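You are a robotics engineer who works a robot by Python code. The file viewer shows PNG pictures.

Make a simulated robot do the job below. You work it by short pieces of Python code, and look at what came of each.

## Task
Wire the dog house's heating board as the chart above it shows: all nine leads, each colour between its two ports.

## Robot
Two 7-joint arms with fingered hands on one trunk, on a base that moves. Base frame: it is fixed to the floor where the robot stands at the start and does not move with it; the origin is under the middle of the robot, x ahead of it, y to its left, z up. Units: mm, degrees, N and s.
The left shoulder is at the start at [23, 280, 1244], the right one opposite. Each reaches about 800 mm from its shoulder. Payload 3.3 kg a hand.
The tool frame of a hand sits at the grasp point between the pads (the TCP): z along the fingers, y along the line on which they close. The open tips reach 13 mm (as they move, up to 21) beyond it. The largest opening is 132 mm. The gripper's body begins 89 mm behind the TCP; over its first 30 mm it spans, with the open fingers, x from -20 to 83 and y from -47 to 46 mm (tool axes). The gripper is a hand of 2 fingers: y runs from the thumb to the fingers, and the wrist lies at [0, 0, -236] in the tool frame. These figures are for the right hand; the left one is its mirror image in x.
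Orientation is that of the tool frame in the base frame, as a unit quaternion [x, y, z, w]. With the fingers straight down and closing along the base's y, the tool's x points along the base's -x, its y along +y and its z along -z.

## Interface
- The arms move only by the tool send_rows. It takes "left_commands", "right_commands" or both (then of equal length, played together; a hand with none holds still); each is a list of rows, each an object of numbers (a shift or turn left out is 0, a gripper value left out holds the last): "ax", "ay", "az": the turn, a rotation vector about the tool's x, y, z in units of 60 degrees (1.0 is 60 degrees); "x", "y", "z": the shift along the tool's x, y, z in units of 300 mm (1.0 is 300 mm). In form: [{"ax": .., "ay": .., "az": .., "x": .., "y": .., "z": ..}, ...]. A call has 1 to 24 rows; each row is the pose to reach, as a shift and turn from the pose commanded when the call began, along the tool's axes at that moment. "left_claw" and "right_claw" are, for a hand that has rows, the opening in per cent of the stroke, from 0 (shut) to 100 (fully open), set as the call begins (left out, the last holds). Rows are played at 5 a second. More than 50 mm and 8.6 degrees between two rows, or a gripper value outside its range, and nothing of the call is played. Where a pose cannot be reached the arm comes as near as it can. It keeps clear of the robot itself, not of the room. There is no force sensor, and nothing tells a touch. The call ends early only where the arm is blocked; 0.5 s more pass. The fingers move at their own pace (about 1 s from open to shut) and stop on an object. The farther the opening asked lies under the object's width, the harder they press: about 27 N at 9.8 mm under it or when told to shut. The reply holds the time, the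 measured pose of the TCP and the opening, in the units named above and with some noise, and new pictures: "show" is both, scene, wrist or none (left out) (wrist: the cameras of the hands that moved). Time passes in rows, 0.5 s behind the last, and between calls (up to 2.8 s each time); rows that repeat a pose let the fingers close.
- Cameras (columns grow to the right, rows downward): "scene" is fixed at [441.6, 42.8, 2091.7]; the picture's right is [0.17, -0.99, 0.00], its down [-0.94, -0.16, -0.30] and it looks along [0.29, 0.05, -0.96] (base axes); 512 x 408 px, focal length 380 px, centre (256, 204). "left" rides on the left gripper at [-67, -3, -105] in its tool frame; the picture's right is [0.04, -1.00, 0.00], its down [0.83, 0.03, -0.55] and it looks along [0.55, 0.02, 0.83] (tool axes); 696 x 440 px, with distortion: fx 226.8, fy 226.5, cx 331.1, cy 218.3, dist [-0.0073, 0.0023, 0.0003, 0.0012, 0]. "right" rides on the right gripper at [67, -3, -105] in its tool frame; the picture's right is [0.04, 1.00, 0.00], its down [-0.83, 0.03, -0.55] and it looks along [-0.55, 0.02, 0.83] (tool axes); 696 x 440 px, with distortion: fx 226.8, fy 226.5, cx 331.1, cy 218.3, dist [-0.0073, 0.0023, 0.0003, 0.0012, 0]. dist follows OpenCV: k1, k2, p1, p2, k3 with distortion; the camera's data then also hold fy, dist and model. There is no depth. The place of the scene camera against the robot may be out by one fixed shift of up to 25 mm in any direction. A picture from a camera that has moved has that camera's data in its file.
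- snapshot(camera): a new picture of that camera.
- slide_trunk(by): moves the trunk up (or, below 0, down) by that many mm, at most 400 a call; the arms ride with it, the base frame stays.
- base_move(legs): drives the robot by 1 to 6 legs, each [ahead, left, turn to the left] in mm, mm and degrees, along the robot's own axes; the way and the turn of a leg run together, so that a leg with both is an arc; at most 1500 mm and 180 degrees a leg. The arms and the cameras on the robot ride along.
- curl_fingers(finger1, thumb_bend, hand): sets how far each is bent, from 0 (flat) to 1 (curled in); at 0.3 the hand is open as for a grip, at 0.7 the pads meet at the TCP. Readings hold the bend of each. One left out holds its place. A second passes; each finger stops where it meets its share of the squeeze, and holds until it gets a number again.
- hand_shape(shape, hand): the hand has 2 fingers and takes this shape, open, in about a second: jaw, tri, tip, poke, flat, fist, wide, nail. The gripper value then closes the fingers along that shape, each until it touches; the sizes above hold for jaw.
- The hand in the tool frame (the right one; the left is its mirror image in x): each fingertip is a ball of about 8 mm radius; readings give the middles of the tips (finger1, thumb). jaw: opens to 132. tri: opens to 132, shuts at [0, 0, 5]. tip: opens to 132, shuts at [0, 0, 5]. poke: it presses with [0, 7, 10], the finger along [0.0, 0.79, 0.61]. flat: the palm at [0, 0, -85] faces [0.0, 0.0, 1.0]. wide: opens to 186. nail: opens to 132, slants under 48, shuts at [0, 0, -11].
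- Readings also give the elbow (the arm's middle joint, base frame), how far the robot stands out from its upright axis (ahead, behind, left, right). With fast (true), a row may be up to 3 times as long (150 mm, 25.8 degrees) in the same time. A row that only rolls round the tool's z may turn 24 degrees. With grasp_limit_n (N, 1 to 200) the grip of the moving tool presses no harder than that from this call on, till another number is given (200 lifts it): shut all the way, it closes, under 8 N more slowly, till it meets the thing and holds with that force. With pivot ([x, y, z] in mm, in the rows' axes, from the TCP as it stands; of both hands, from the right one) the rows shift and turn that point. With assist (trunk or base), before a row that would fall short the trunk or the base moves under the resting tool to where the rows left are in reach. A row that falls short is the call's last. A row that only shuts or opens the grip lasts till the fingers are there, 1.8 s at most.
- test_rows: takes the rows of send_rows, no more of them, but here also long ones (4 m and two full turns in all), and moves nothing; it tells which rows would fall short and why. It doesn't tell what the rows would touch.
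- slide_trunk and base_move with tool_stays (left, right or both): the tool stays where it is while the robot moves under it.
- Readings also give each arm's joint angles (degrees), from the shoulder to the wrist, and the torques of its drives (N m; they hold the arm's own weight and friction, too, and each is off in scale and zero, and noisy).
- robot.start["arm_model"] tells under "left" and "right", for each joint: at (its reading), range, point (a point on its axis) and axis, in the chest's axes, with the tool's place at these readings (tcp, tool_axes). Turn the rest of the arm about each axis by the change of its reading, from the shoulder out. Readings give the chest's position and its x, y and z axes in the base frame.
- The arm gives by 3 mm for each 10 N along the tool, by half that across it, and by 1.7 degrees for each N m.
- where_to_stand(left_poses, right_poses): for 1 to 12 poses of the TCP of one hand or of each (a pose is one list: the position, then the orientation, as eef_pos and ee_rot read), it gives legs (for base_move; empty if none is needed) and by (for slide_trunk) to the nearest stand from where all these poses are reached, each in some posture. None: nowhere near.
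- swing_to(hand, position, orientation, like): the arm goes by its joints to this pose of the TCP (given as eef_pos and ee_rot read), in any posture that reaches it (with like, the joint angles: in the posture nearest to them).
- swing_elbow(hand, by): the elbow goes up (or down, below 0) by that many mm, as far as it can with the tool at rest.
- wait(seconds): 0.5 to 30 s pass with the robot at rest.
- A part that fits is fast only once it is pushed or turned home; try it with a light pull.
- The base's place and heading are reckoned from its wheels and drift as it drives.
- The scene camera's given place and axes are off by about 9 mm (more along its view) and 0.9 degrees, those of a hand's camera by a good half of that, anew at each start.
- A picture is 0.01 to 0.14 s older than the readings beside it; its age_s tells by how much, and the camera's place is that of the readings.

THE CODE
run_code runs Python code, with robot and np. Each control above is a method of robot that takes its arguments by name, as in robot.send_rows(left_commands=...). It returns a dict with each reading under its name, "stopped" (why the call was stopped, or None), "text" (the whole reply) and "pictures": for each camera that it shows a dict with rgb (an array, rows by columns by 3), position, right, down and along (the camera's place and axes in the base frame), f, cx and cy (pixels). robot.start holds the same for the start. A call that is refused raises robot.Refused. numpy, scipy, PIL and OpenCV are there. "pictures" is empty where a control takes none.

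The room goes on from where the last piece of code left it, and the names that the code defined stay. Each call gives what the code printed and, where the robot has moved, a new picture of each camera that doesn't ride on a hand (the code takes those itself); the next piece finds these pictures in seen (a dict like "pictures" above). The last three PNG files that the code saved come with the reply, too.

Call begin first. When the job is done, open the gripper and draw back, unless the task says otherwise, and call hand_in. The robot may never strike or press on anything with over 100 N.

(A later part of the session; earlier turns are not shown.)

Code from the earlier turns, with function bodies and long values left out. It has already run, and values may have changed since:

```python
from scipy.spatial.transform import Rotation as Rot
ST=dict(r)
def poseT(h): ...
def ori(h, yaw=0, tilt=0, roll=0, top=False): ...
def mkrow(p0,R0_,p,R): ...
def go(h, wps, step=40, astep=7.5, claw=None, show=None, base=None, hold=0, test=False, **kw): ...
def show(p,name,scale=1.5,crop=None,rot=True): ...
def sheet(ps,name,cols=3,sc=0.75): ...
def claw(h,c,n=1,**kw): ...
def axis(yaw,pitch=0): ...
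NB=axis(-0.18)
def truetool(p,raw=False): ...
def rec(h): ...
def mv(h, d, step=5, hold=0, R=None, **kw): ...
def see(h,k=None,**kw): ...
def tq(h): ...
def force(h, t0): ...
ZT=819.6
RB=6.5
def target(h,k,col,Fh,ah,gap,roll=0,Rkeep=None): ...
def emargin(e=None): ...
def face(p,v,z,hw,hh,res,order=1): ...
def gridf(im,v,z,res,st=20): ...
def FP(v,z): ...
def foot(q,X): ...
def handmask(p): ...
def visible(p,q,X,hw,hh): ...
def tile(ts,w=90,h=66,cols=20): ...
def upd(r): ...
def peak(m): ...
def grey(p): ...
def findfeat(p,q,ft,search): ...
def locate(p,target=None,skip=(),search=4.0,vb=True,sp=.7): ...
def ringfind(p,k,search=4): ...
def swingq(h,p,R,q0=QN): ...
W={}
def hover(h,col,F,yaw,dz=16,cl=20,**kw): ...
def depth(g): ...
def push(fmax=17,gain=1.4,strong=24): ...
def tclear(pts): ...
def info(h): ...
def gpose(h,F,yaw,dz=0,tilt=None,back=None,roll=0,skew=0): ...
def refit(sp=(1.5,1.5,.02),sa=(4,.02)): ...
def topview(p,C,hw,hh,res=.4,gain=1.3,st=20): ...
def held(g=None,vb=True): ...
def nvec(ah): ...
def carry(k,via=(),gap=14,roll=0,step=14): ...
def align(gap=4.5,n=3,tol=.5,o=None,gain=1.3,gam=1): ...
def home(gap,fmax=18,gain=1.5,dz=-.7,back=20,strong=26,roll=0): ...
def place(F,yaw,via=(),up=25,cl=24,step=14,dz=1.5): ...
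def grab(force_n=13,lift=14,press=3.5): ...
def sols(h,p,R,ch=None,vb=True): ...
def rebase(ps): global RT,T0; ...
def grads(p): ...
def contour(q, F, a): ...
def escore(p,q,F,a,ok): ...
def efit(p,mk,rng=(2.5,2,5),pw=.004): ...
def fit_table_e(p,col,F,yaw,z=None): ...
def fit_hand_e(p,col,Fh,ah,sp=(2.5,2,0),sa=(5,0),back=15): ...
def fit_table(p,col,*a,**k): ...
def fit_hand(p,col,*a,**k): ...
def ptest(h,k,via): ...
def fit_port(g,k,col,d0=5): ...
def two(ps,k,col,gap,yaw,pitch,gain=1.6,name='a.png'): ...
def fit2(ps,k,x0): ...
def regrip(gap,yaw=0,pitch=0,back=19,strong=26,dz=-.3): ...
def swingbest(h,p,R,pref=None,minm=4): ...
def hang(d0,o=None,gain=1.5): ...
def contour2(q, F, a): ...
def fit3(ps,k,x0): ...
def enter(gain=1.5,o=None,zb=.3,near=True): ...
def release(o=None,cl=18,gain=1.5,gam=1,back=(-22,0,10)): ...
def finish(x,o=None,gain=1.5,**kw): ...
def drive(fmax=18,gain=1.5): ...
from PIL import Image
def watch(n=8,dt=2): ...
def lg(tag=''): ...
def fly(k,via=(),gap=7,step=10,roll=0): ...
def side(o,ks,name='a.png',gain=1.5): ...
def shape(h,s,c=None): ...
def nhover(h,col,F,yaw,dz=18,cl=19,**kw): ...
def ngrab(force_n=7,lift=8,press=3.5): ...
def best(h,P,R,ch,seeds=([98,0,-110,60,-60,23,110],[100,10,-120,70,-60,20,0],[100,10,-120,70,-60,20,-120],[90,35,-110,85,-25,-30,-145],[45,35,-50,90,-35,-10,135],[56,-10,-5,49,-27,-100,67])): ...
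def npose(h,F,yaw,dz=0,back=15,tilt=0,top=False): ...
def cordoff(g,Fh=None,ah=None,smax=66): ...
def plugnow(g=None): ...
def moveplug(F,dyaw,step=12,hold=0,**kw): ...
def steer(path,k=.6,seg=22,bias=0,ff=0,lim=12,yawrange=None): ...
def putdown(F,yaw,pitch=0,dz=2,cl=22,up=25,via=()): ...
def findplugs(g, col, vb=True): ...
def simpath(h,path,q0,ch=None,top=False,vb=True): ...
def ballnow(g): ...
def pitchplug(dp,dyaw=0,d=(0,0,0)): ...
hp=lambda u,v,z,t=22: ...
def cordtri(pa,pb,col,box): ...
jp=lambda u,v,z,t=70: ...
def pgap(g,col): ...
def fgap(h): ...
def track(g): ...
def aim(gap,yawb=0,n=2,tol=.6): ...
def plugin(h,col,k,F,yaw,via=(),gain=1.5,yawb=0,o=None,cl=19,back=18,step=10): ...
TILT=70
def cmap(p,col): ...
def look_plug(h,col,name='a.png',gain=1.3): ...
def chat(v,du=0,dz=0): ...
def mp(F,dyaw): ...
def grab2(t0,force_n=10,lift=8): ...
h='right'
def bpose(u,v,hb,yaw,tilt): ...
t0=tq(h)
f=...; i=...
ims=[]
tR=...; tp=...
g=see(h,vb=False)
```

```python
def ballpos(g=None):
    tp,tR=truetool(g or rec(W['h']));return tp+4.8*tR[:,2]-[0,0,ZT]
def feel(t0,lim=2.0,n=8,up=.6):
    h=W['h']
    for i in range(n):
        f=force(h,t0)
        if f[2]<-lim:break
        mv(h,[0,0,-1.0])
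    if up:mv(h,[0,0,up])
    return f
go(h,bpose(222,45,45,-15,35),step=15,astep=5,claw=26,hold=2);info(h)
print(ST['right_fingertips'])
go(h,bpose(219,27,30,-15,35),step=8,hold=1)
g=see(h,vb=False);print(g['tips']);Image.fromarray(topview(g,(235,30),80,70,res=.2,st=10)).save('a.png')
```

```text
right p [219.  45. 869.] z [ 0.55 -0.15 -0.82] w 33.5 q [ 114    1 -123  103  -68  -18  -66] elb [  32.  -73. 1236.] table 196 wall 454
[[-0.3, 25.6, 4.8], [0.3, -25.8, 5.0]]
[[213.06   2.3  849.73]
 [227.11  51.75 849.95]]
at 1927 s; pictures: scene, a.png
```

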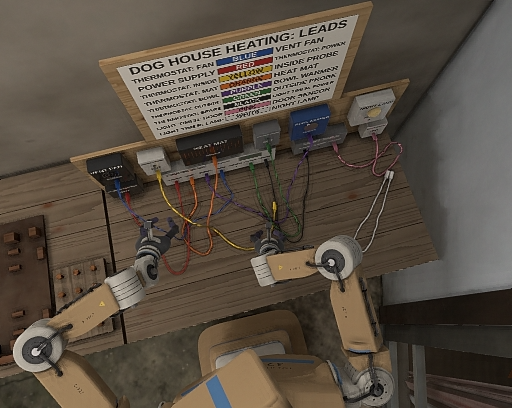

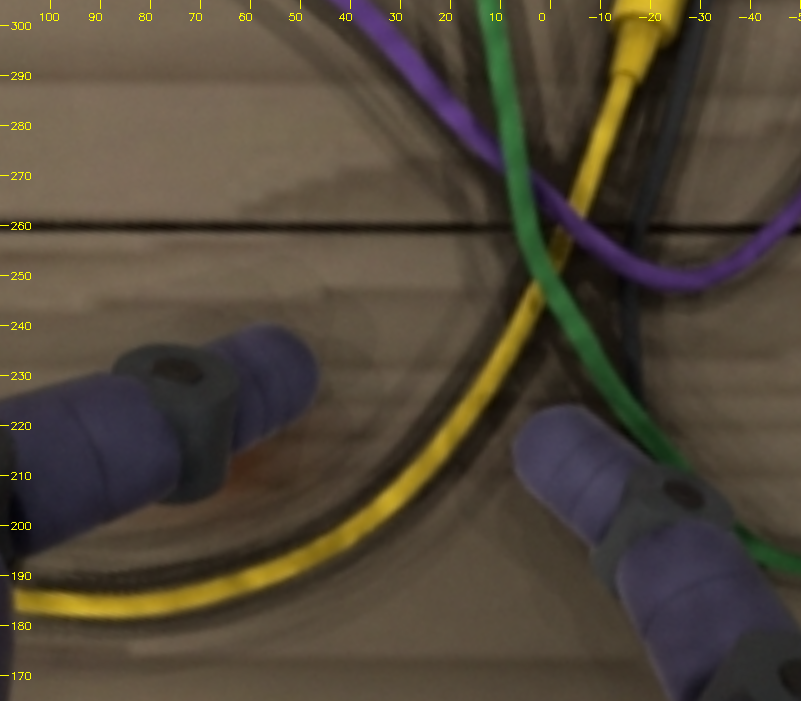

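```python
go(h,bpose(226,27,14.5,-15,35),step=6,hold=1);t0=tq(h)
print(feel(t0),ballpos())
ims=[]
for d in ([-2,16,0],[-3,18,0],[-4,18,0],[-4,18,0]):
    mv(h,d,step=4,hold=1);f=feel(t0,1.2,3,0);g=see(h,vb=False);print(f,ballpos(g));ims.append(g)
sheet(ims,'a.png',2,1.25)
```

```text
[ 1.78 -0.21 -2.12] [225.23  26.21  14.66]
[ 1.21 -0.11 -1.83] [223.22  42.67  14.17]
[ 1.5  -0.23 -2.15] [221.37  61.55  13.37]
[ 1.11 -0.29 -1.75] [216.74  78.48  13.17]
[ 1.55 -0.29 -2.62] [212.4   96.88  14.01]
at 1935 s; pictures: scene, a.png
```

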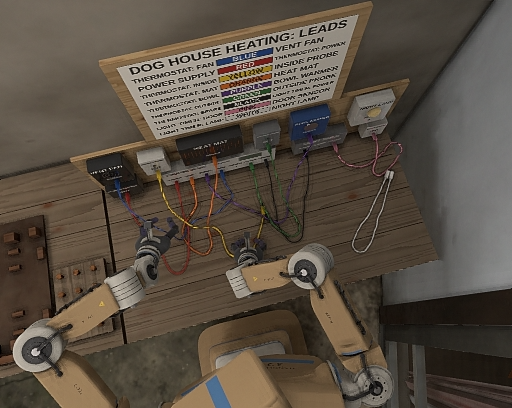

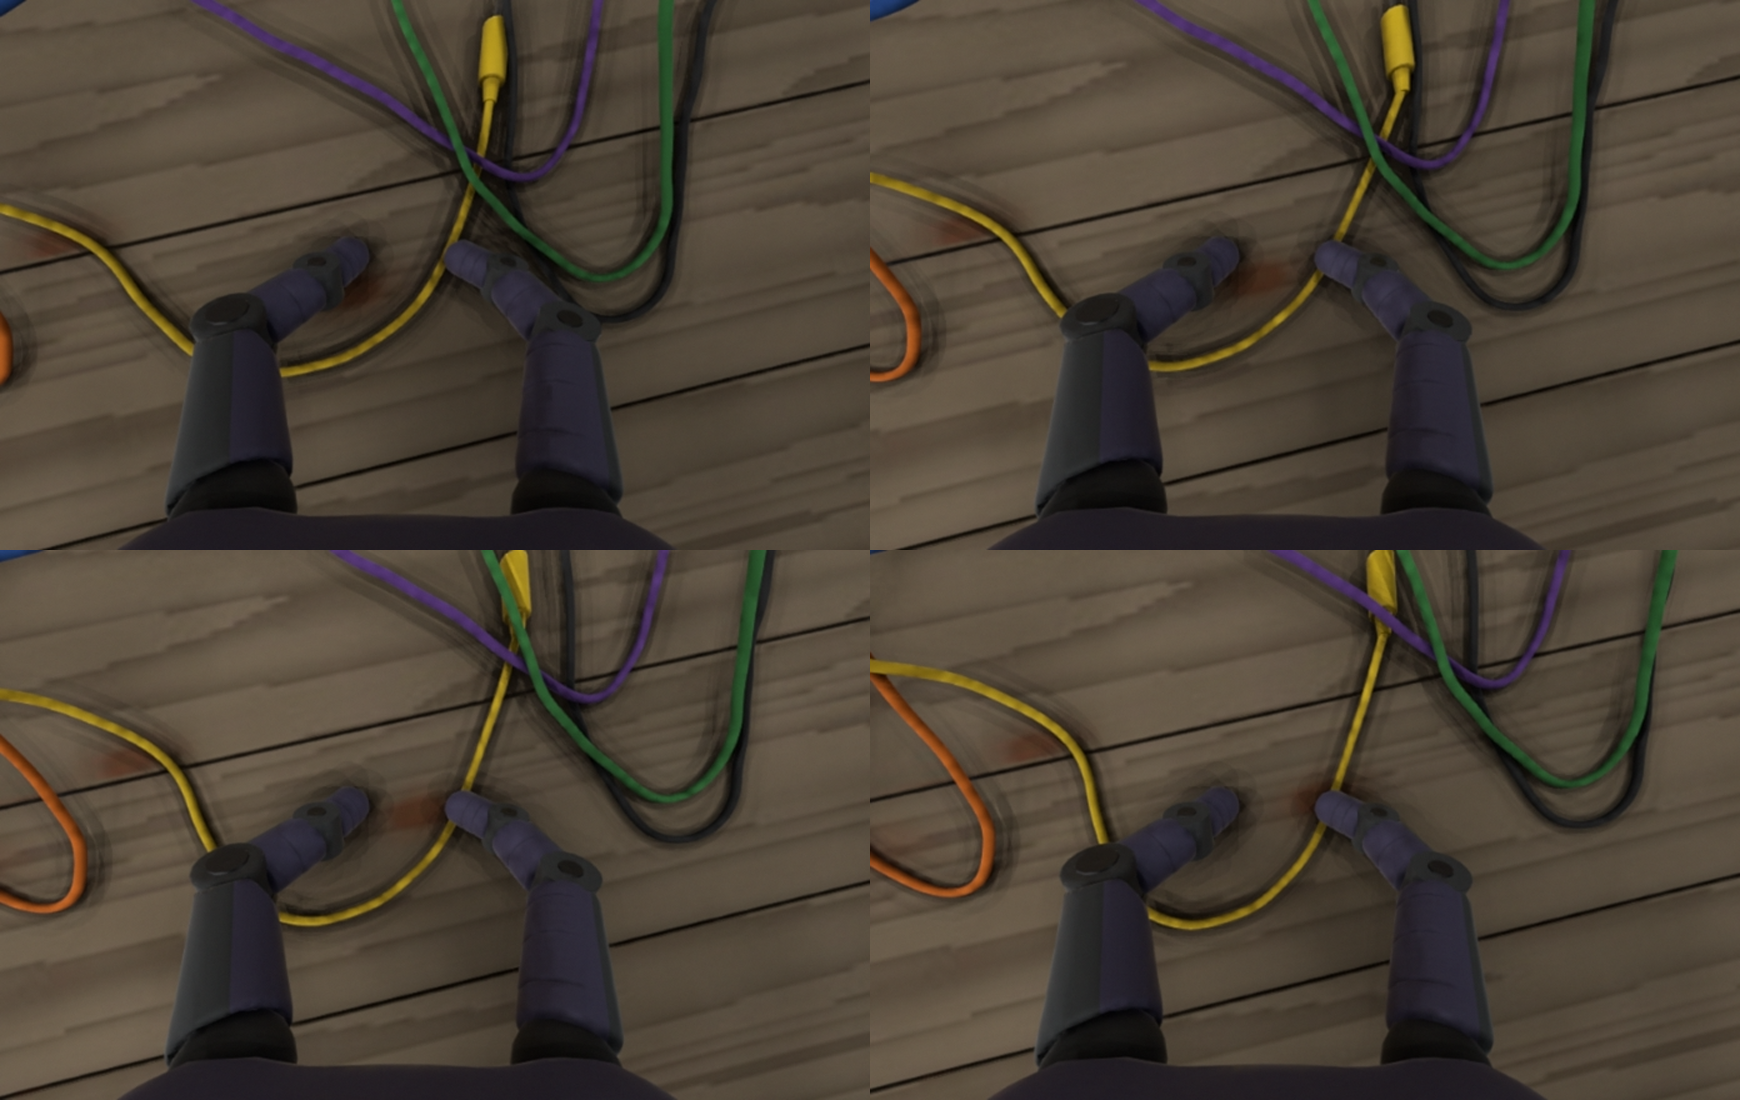

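```python
ims=[]
mv(h,[0,0,-2.5],step=2,hold=1);g=see(h,vb=False);print(force(h,t0),ballpos(g));ims.append(g)
for d in ([-12,12,0],[-12,14,0],[-6,10,0]):
    r=mv(h,d,step=4,hold=1);g=see(h,vb=False);print(force(h,t0),ballpos(g));ims.append(g)
    if r.get('stopped'):break
sheet(ims,'a.png',2,1.25);info(h)
```

```text
[ 0.59  0.13 -3.78] [212.52  96.71  12.34]
[ 0.56  0.74 -3.88] [201.3  109.09  12.74]
[-0.4   0.57 -4.26] [188.89 122.15  12.24]
[-0.61  0.67 -5.56] [183.9  131.31  12.59]
right p [181. 132. 835.] z [ 0.56 -0.15 -0.82] w 34.5 q [ 107  -16 -120   94  -74  -18  -57] elb [  26.   13. 1201.] table 163 wall 537
at 1940 s; pictures: scene, a.png
```

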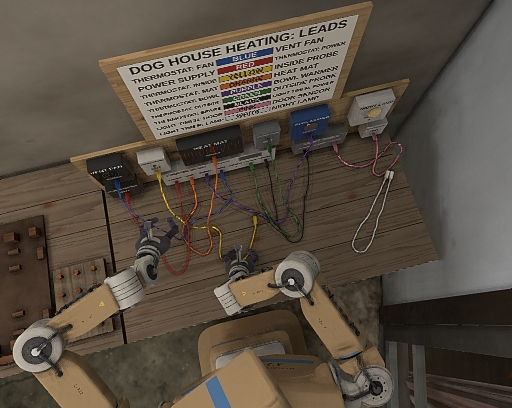

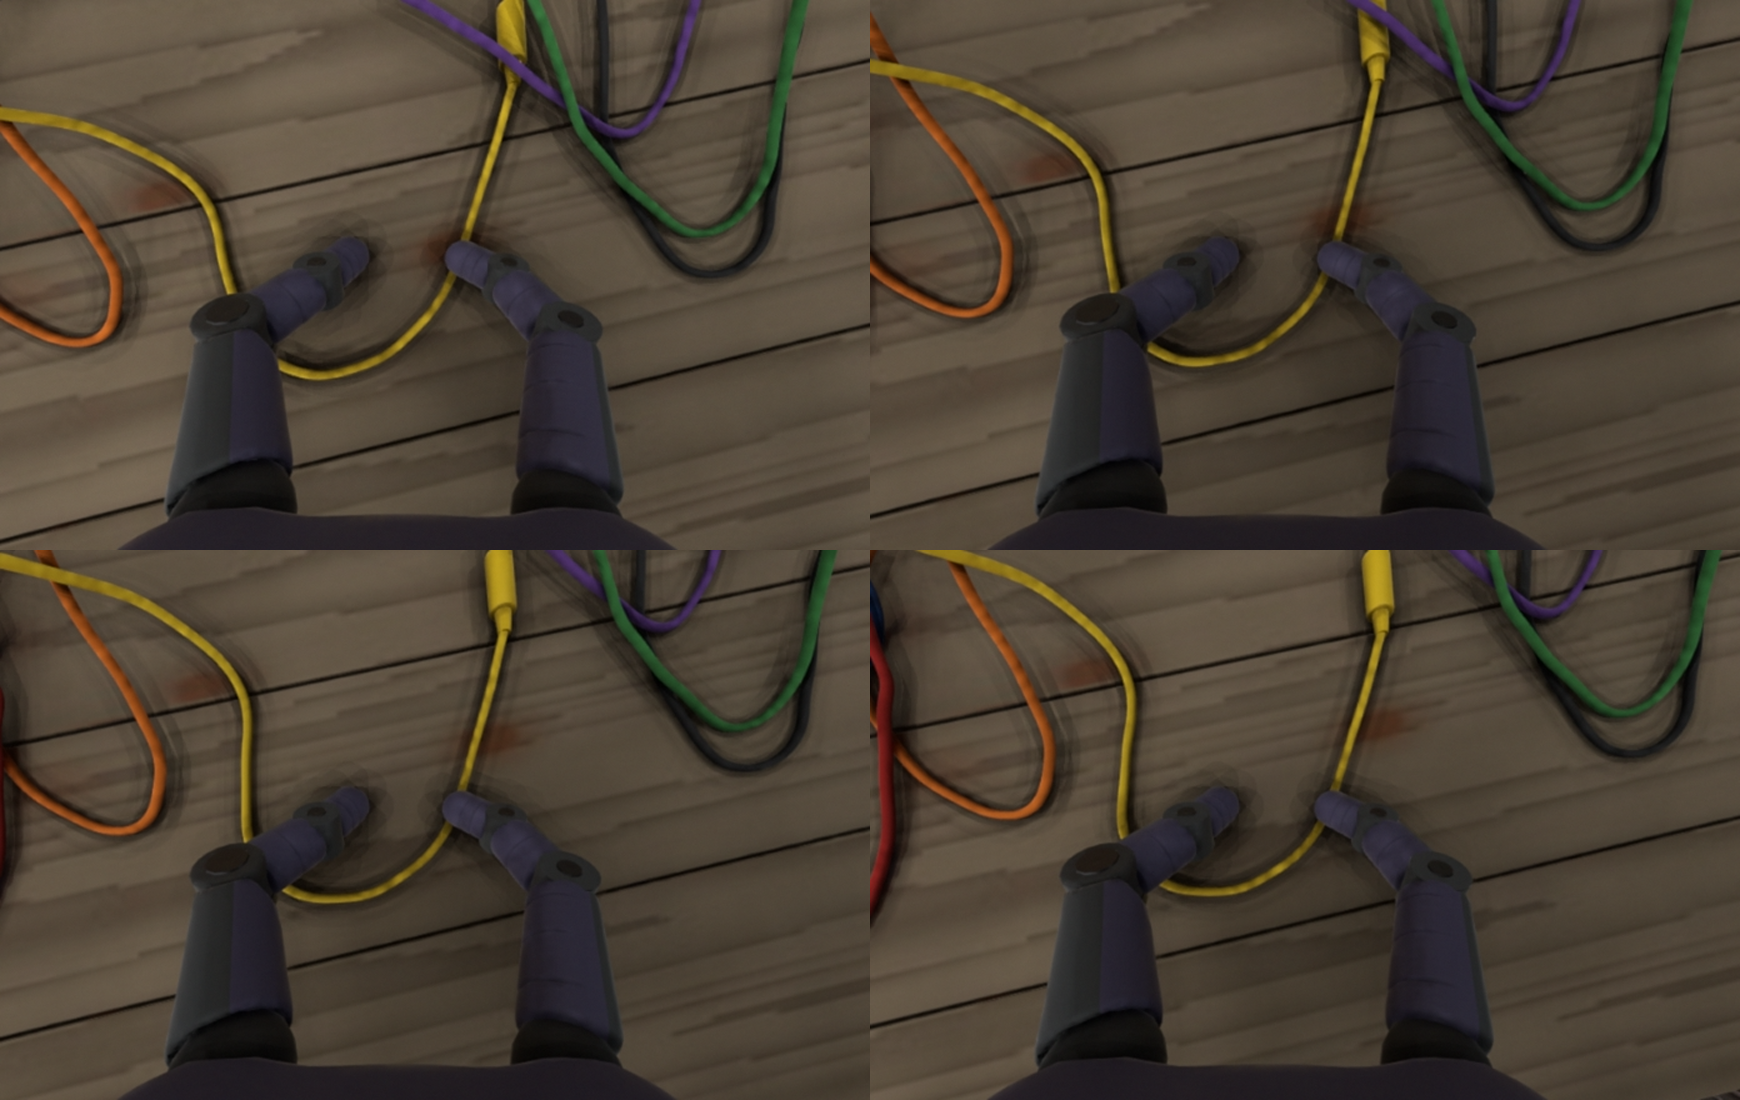

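```python
for d in ([-2,16,0],[-2,16,0]):
    r=mv(h,d,step=4,hold=1);g=see(h,vb=False);print(force(h,t0),ballpos(g))
    if r.get('stopped'):break
print(g['tips']);o=see('left',vb=False)
for p_ in (g,o):print([(F.round(0),round(y)) for F,y in findplugs(p_,'yellow',vb=False)])
sheet([g,o],'a.png',2,1.25);info(h)
print(go(h,[bpose(230,130,14.5,-15,35),bpose(289,102,14,-15,35)],test=True)['text'].split('\n')[0])
```

```text
[ 0.55 -0.44 -3.75] [180.36 151.21  12.11]
SHORT: right hand out of reach, approached as far as the arm can: row 4 (row 4: the arm would meet the robot's body; short by 6.0 mm and 0.0 degrees)
[-1.09  1.88 -5.92] [180.45 155.    12.4 ]
[[174.66 129.43 831.21]
 [187.3  179.88 831.81]]
[(array([282.,  67., 826.]), -8)]
[(array([281.,  66., 826.]), -11)]
right p [177. 155. 836.] z [ 0.56 -0.15 -0.82] w 36.1 q [ 100  -17 -111   86  -84  -23  -62] elb [  26.   21. 1168.] table 162 wall 546
every row is in reach
at 1942 s; pictures: scene, a.png
```

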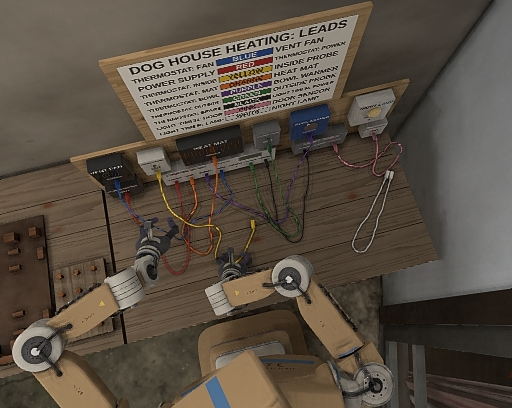

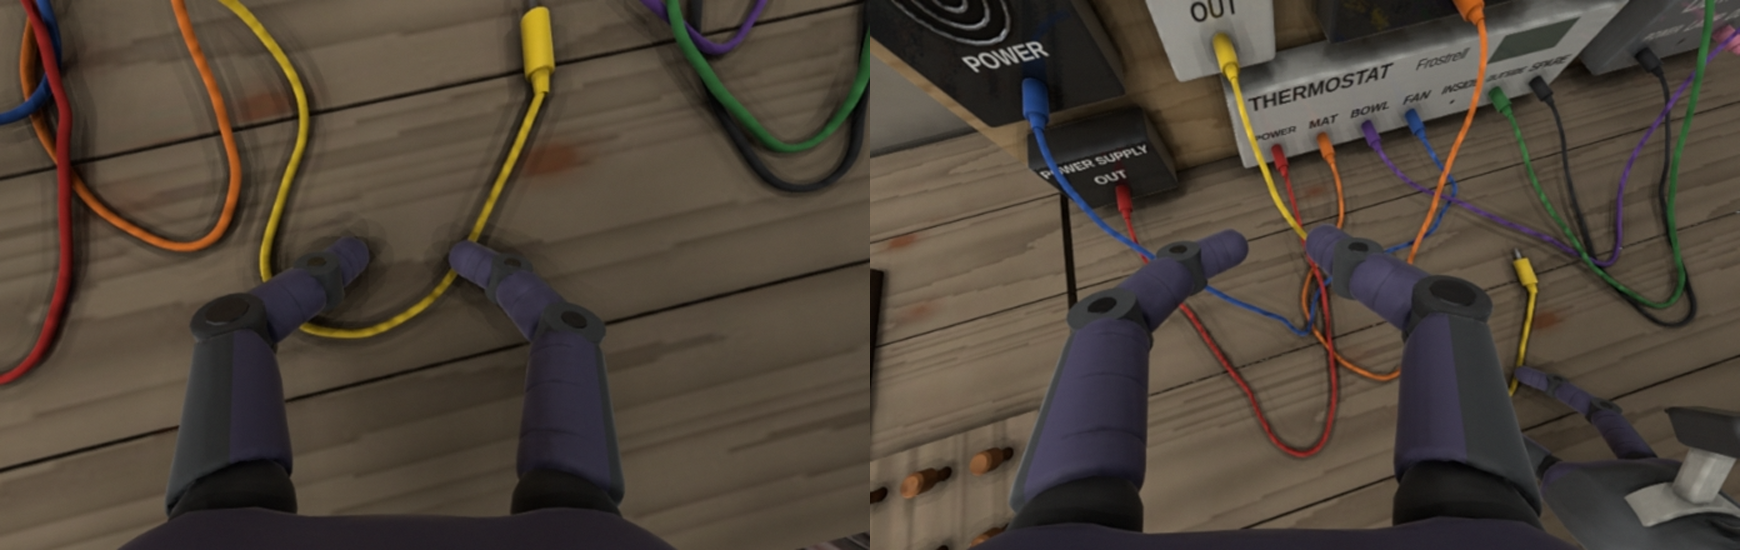

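```python
def hop(wps,**kw):
    h=W['h'];p0,Rr=poseT(h)
    rows=[mkrow(p0,Rr,p0+np.array(d,float),Rr) for d in wps]
    return upd(robot.send_rows(**{h+'_commands':rows},fast=True,**kw))
r=hop([(0,-4,2.2),(48,-64,1.0),(50,-68,0),(50,-68,0)])
g=see(h,vb=False);print(r['stopped'],force(h,t0),ballpos(g),g['tips']);upd(robot.wait(seconds=1));g2=see(h,vb=False)
print([(F.round(0),round(y)) for F,y in findplugs(g2,'yellow',vb=False)]);sheet([g,g2],'a.png',2,1.25)
```

```text
None [ 0.81 -1.51 -3.23] [229.6   89.64  12.92] [[223.95  68.06 831.87]
 [236.44 114.51 832.54]]
[(array([329.,  10., 826.]), 7)]
at 1945 s; pictures: scene, a.png
```

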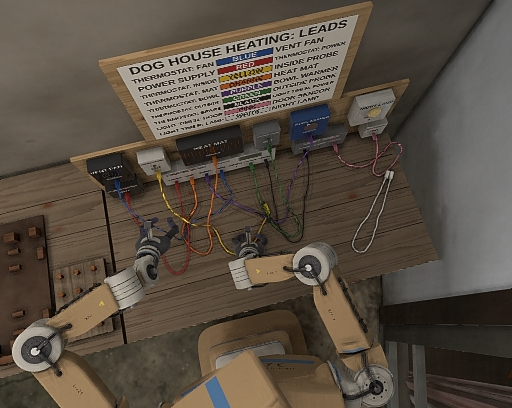

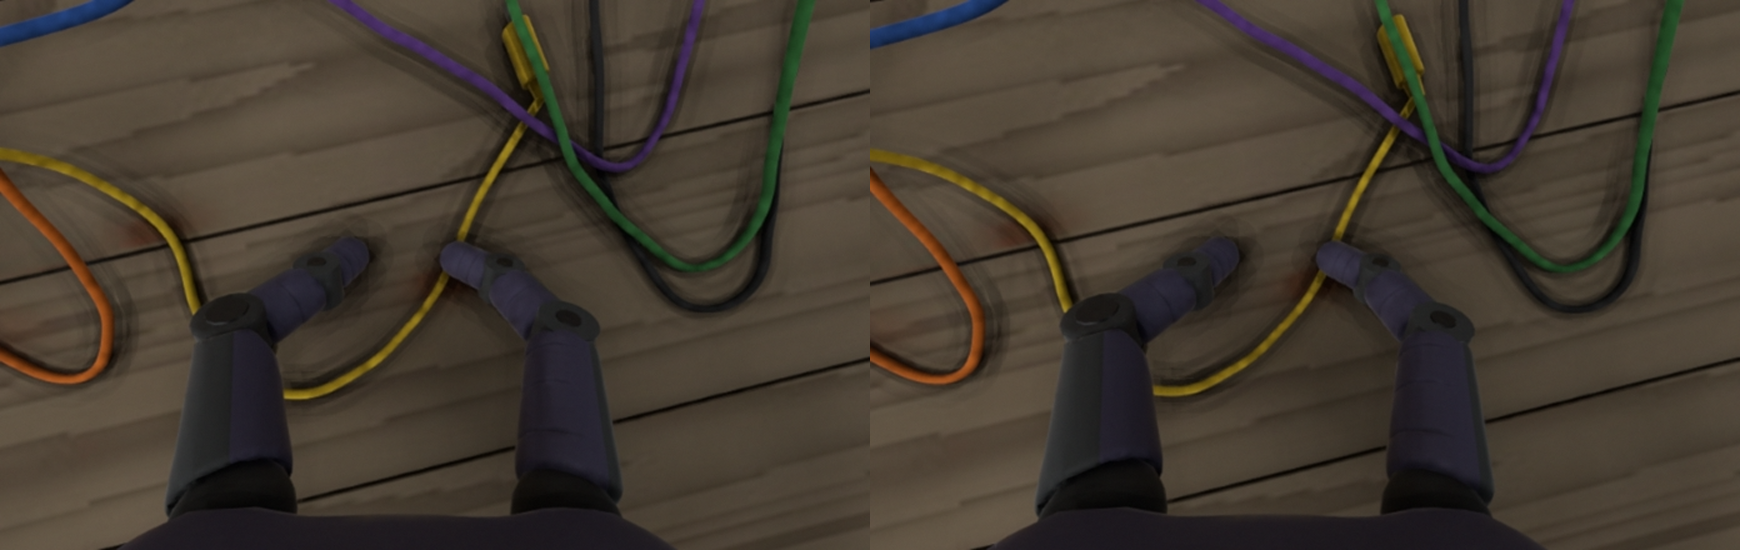

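```python
def rball(u,v,hb,yaw,tilt,half=25):
    n=np.array([-np.sin(np.radians(yaw)),np.cos(np.radians(yaw))]);return bpose(u+half*n[0],v+half*n[1],hb,yaw,tilt)
for path in ([(185,90,0,35),(140,95,10,35),(100,85,20,35),(85,40,20,35),(85,0,15,35)],[(185,90,-5,33),(140,95,0,28),(100,85,5,22),(85,40,5,20),(85,0,5,20)]):
    print(go(h,[rball(u,v,12.3,yw,tl) for u,v,yw,tl in path],test=True)['text'].split('\n')[0])
```

```text
every row is in reach
every row is in reach
at 1945 s; pictures: scene
```

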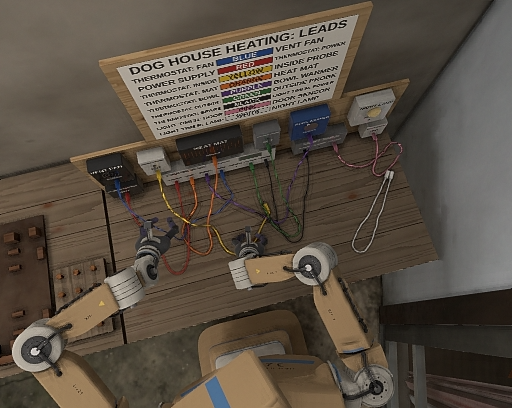

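```python
def drag(d,dyaw=0):
    p0,R0=poseT(h);b=p0+R0@np.array([0,25.5,4.8]);b2=p0+R0@np.array([0,-25.5,4.8]);b=b if b[1]<b2[1] else b2
    Q=Rot.from_euler('z',dyaw,degrees=True).as_matrix()
    r=go(h,(b+np.r_[d,0]+Q@(p0-b),Q@R0),step=6,astep=2.5,hold=1);g=see(h,vb=False);tp=g['tips'][np.argmin(g['tips'][:,1])]-[0,0,ZT]
    print(tp,force(h,t0),r.get('stopped'))
    if tp[2]>12.5:mv(h,[0,0,-.7])
    assert not r.get('stopped')
    return g
ims=[drag([-20,14],7),drag([-20,12],8),drag([-22,6],5),drag([-22,0],5),drag([-22,-5],5),drag([-18,-8],5)]
sheet(ims,'a.png',3,.9)
```

```text
[204.22  71.12  11.57] [-3.54  3.77 -7.37] None
[183.63  91.16  11.79] [-1.64  0.67 -5.15] None
[163.53  93.5   10.97] [-5.09  0.73 -5.78] None
[140.27  95.95  11.68] [-3.59  0.41 -7.29] None
[119.02  90.73  12.61] [-3.69 -0.64 -6.97] None
[100.26  83.49  12.92] [-5.11 -1.14 -8.06] None
at 1955 s; pictures: scene, a.png
```

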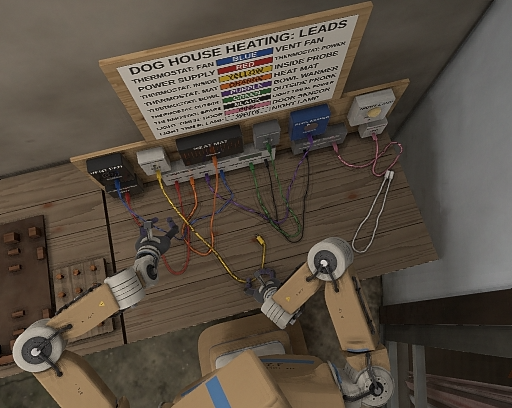

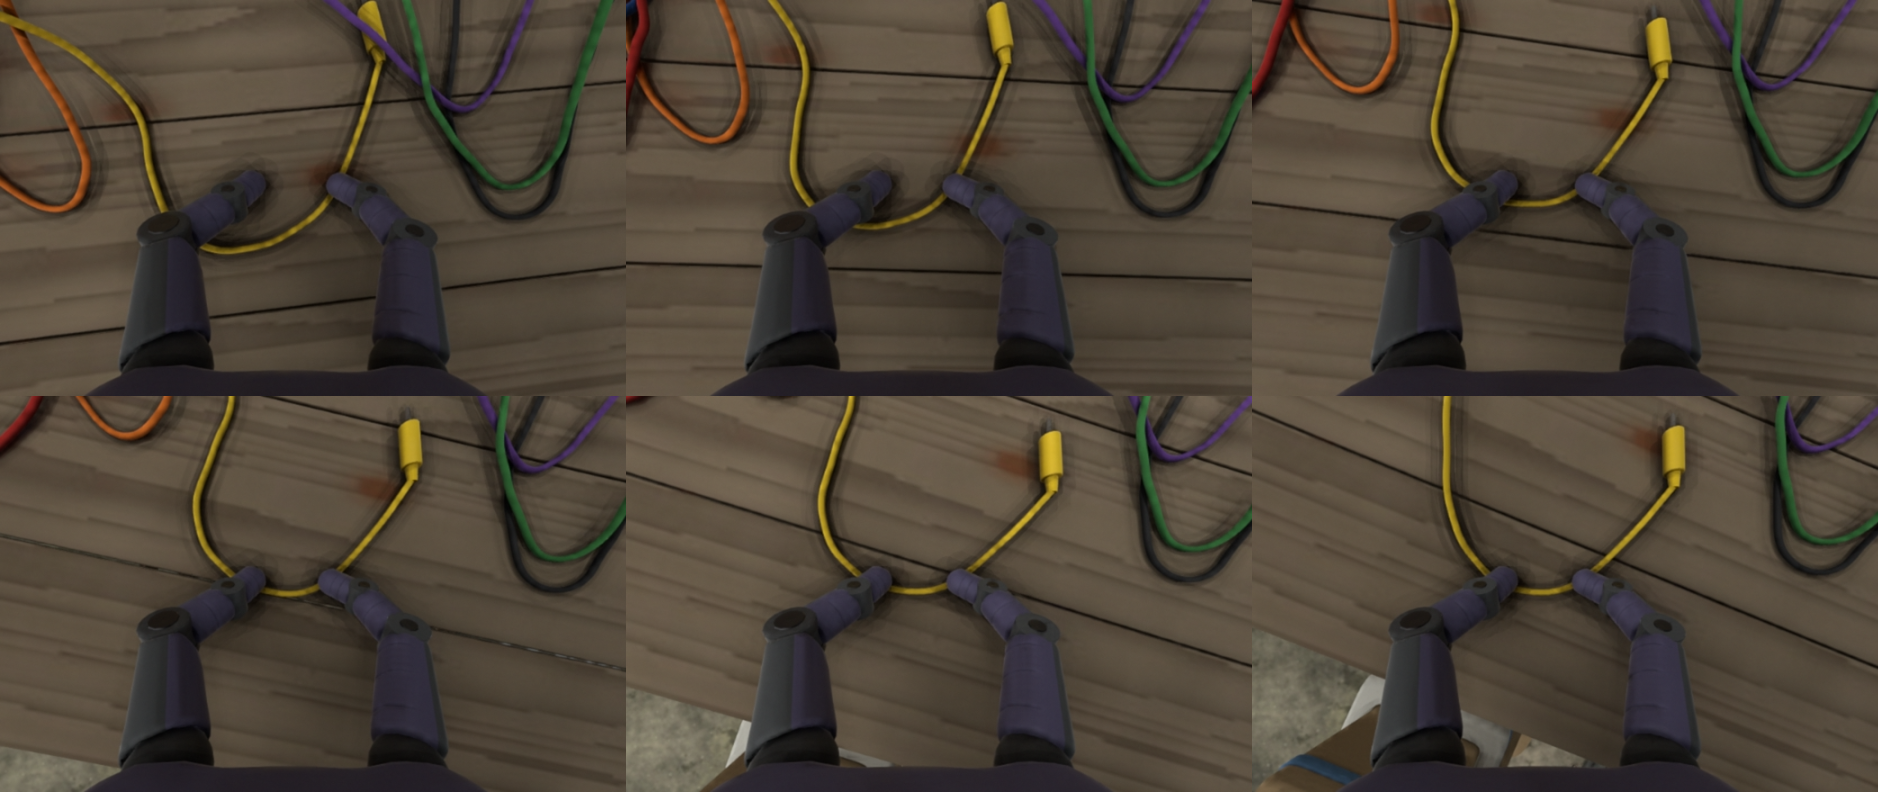

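```python
def turn(Q,d=(0,0,0)):
    p0,R0=poseT(h);b=p0+R0@np.array([0,25.5,4.8]);b2=p0+R0@np.array([0,-25.5,4.8]);b=b if b[1]<b2[1] else b2
    r=go(h,(b+np.array(d,float)+Q@(p0-b),Q@R0),step=6,astep=2.5,hold=1);g=see(h,vb=False);print(g['tips']-[0,0,ZT],force(h,t0),r.get('stopped'));return g
ims=[turn(Rot.from_rotvec(8*axis(20),degrees=True).as_matrix(),(4,0,0))]
upd(robot.wait(seconds=2));ims.append(see(h,vb=False));sheet(ims,'a.png',2,1.25)
print([(F.round(0),round(y)) for F,y in findplugs(ims[-1],'yellow',vb=False)])
```

```text
[[100.9   82.96  10.73]
 [ 84.92 128.36  18.24]] [-0.63  2.16 -7.79] None
[(array([219.,  63., 826.]), 23)]
at 1959 s; pictures: scene, a.png
```

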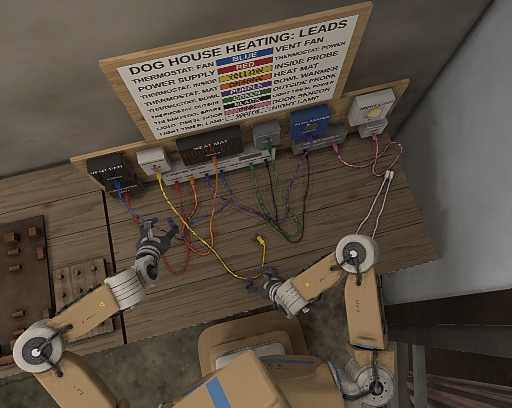

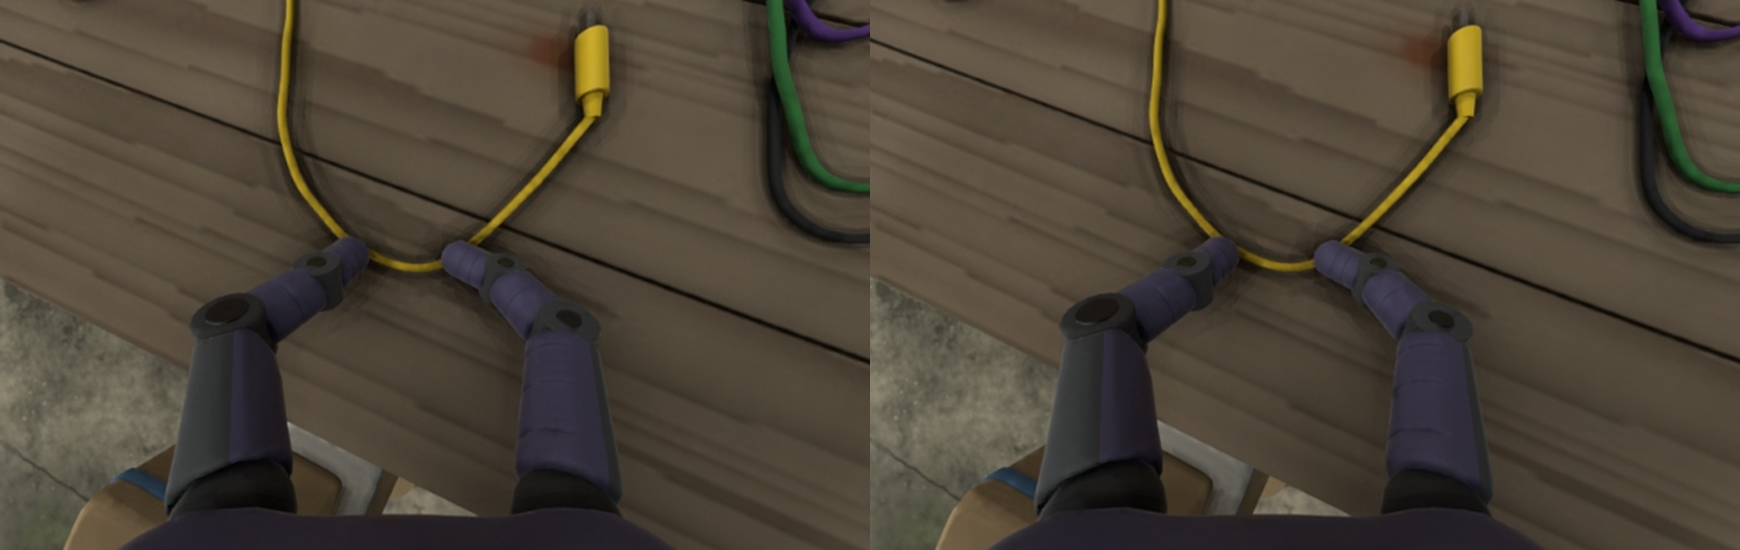

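```python
Rz=lambda a:Rot.from_euler('z',a,degrees=True).as_matrix()
def yp_(g):return [(F.round(0).tolist(),round(y)) for F,y in findplugs(g,'yellow',vb=False) if F[0]<400]
ims=[]
for a,d in [(14,(6,8,0)),(14,(4,8,0)),(-14,(0,0,0)),(-12,(0,0,0))]:
    g=turn(Rz(a),d);print(yp_(g));ims.append(g)
sheet(ims,'a.png',2,1.25)
```

```text
[[111.01  87.37  11.  ]
 [ 80.85 130.93  19.89]] [  2.85   8.73 -12.04] None
[([199.0, 29.0, 826.0], 22)]
[[113.79  94.03  10.81]
 [ 75.55 128.55  19.31]] [-0.83  9.4  -8.8 ] None
[([195.0, 34.0, 826.0], 22)]
[[113.85  97.48  11.09]
 [ 85.76 139.05  18.41]] [-1.89  5.82 -6.95] None
[([195.0, 36.0, 826.0], 22)]
[[114.05  97.64  11.92]
 [ 95.16 143.78  18.57]] [ 0.37  4.46 -9.33] None
[([196.0, 37.0, 826.0], 22)]
at 1966 s; pictures: scene, a.png
```

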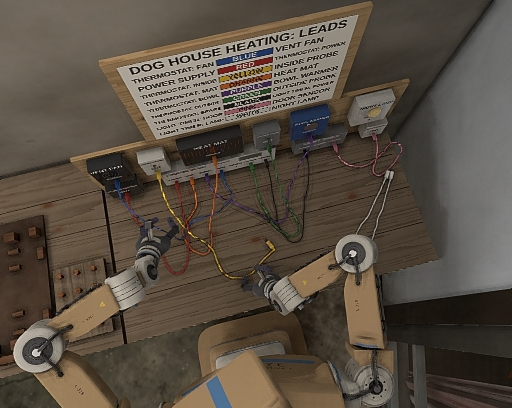

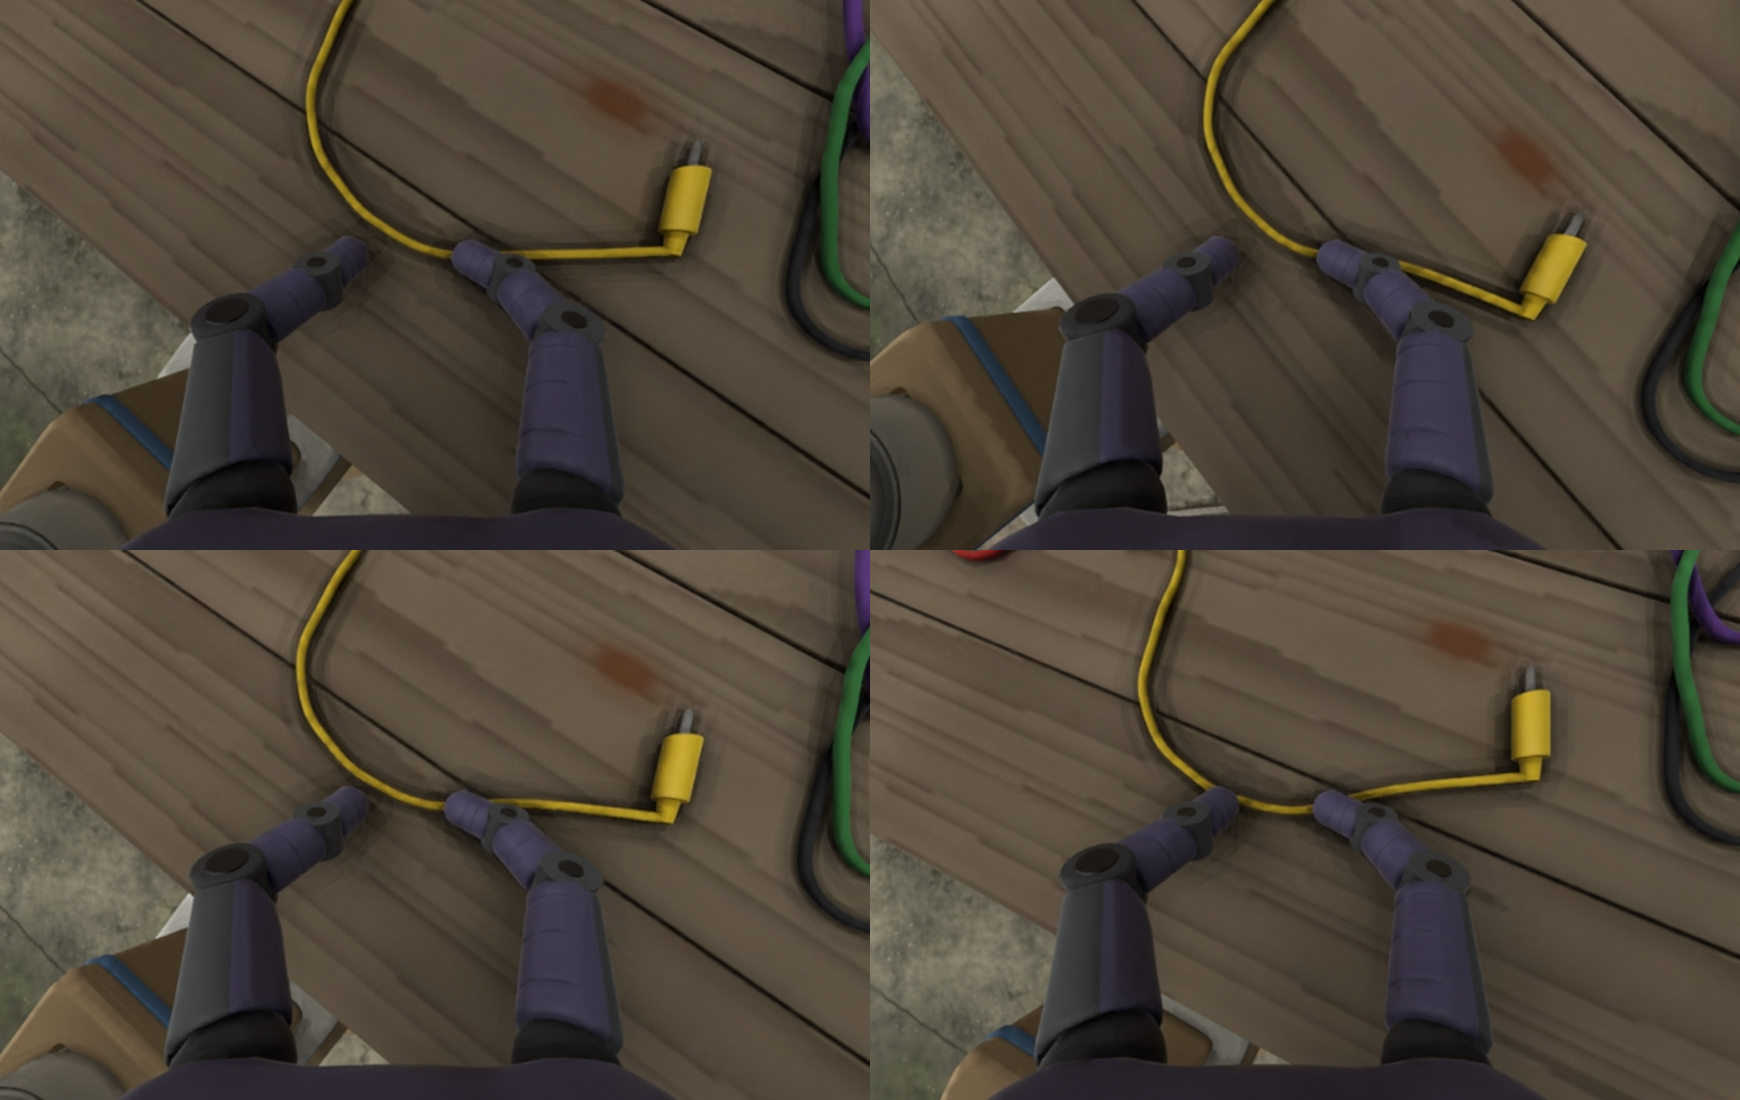

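```python
mv(h,[0,0,1.0])
for d in [(0,20),(0,20)]:
    g=turn(Rz(0),(d[0],d[1],0));print(yp_(g))
ims=[g];mv(h,[0,0,14],step=5)
for i in range(3):
    g=see(h,vb=False);print(yp_(g));ims.append(g);upd(robot.wait(seconds=3))
sheet(ims,'a.png',2,1.25)
```

```text
[[117.25 109.32  10.82]
 [ 95.87 160.62  19.3 ]] [ -1.19   9.01 -12.21] None
[([193.0, 43.0, 826.0], 22)]
[[114.78 133.77  11.25]
 [ 95.19 182.46  18.66]] [-0.28  6.49 -9.57] None
[([183.0, 65.0, 826.0], 22)]
[([180.0, 71.0, 826.0], 22)]
[([180.0, 71.0, 826.0], 22)]
[([180.0, 71.0, 826.0], 23)]
at 1980 s; pictures: scene, a.png
```

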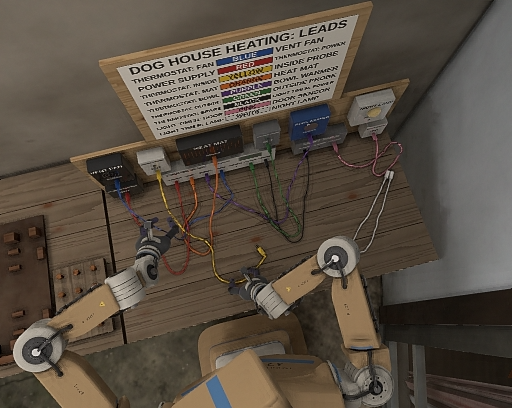

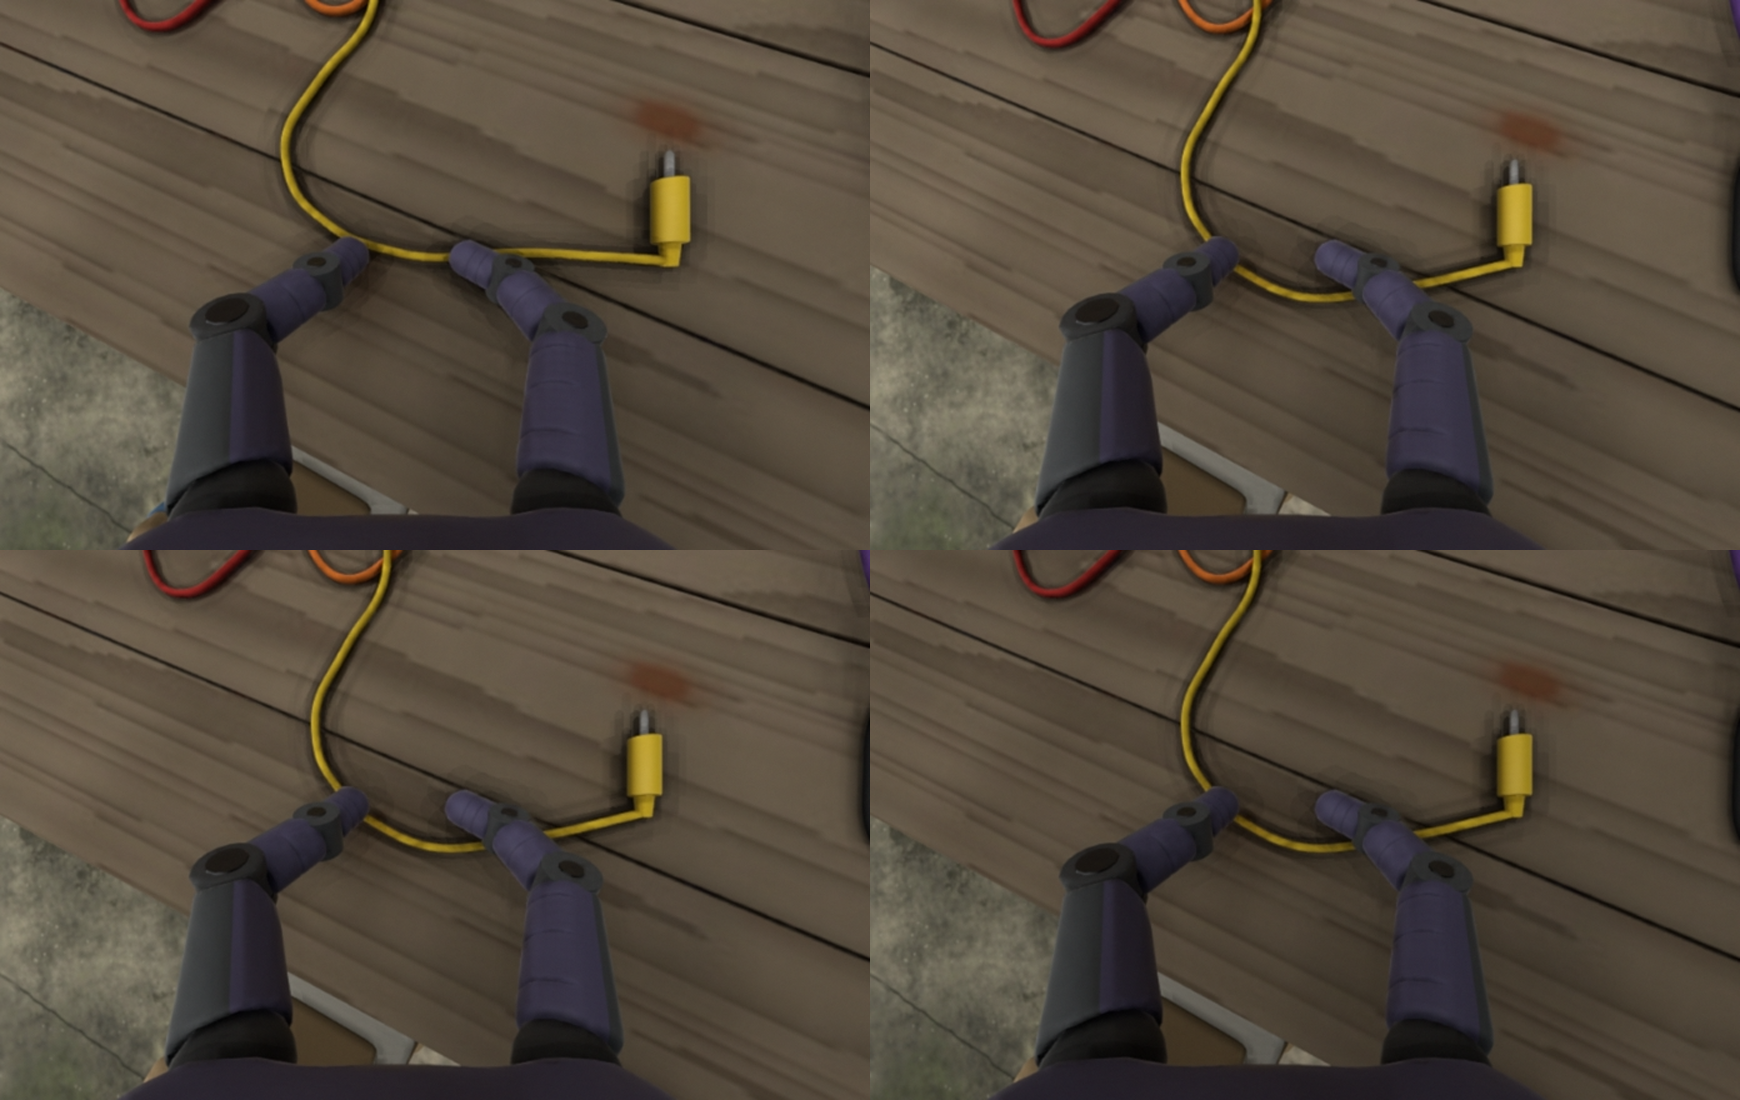

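```python
F,yaw=np.array([180,71,ZT+RB]),22
mv(h,[15,0,70],step=20)
P,R=target('right','tin','yellow',np.array([5,0,21]),np.array([.34,0,.94]),0)
for du in (0,-30,-55):
    print('du',du);sols(h,*gpose(h,F,yaw,0),ch=chat(199,du));print(' tin');sols(h,P+NB*12,R,ch=chat(199,du))
```

```text
du 0
   [  92.    0. -147.  123.  -70.  -98.  -60.] elb [  47.  -79. 1116.] margin 0 table 45 wall 454
   [-11.  13. -24. 125.   0. -38.  96.] elb [-287. -135.  857.] margin 19 table 44 wall 268
   [ 28.  40. -85. 124.  48. -42. 113.] elb [-143. -254.  927.] margin 20 table 43 wall 204
 tin
   [  82.   -1. -119.   44.  -10.  -39. -144.] elb [  40.  -62. 1076.] margin 22 table 80 wall 468
   [ 55.  -5. -52.  43.  19. -33. 129.] elb [ -4. -45. 980.] margin 18 table 72 wall 468
   [ 51. -10. -36.  42.  21. -27. 111.] elb [-14. -23. 972.] margin 13 table 72 wall 486
   [  87.   -6. -134.   43.  -16.  -35. -125.] elb [  41.  -42. 1094.] margin 13 table 80 wall 488
du -30
   [ -4.  14. -25. 120.  -1. -38. 101.] elb [-283. -142.  855.] margin 24 table 44 wall 262
   [ 35.  41. -86. 119.  41. -43. 124.] elb [-150. -255.  940.] margin 25 table 43 wall 200
 tin
du -55
   [  1.  15. -26. 116.  -2. -38. 104.] elb [-281. -145.  856.] margin 28 table 44 wall 259
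   [ 38.  40. -84. 115.  34. -42. 131.] elb [-161. -254.  948.] margin 29 table 44 wall 198
 tin
at 1982 s; pictures: scene
```

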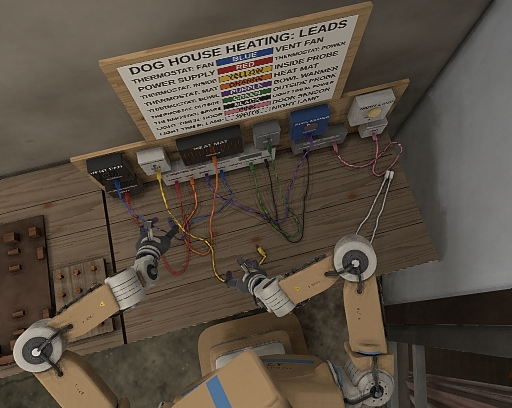

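```python
claw(h,19,3,grasp_limit_n=13)
swingq(h,*gpose(h,F,yaw,70),[32,42,-80,128,40,-52,120])
g=see(h,vb=False);r_=findplugs(g,'yellow');show(g,'a.png',1.6,rot=False)
F,yaw=min(r_,key=lambda t:np.hypot(t[0][0]-180,t[0][1]-71))
via=[((185,70,860),ori(h,16,TILT,top=True)),((250,78,880),ori(h,4,TILT,top=True)),((330,78,895),ori(h,-3,TILT,top=True)),((385,76,885),ori(h,-2,TILT,top=True))]
W.update(F=F,yaw=yaw,kw=dict(back=18));print(ptest(h,'tin',via))
```

```text
plan [ 27.  39. -74. 136.  46. -55. 105.] 0.1 [-142. -250.  925.] 8
right p [159.  62. 900.] z [ 0.87  0.35 -0.34] w 25.3 q [ 28  40 -76 137  48 -54 104] elb [-138. -249.  930.] table 94 wall 211
yellow [180.6  71.6 826.1] 22.8 res 0.18 149
every row is in reach
True
at 1987 s; pictures: scene, a.png
```

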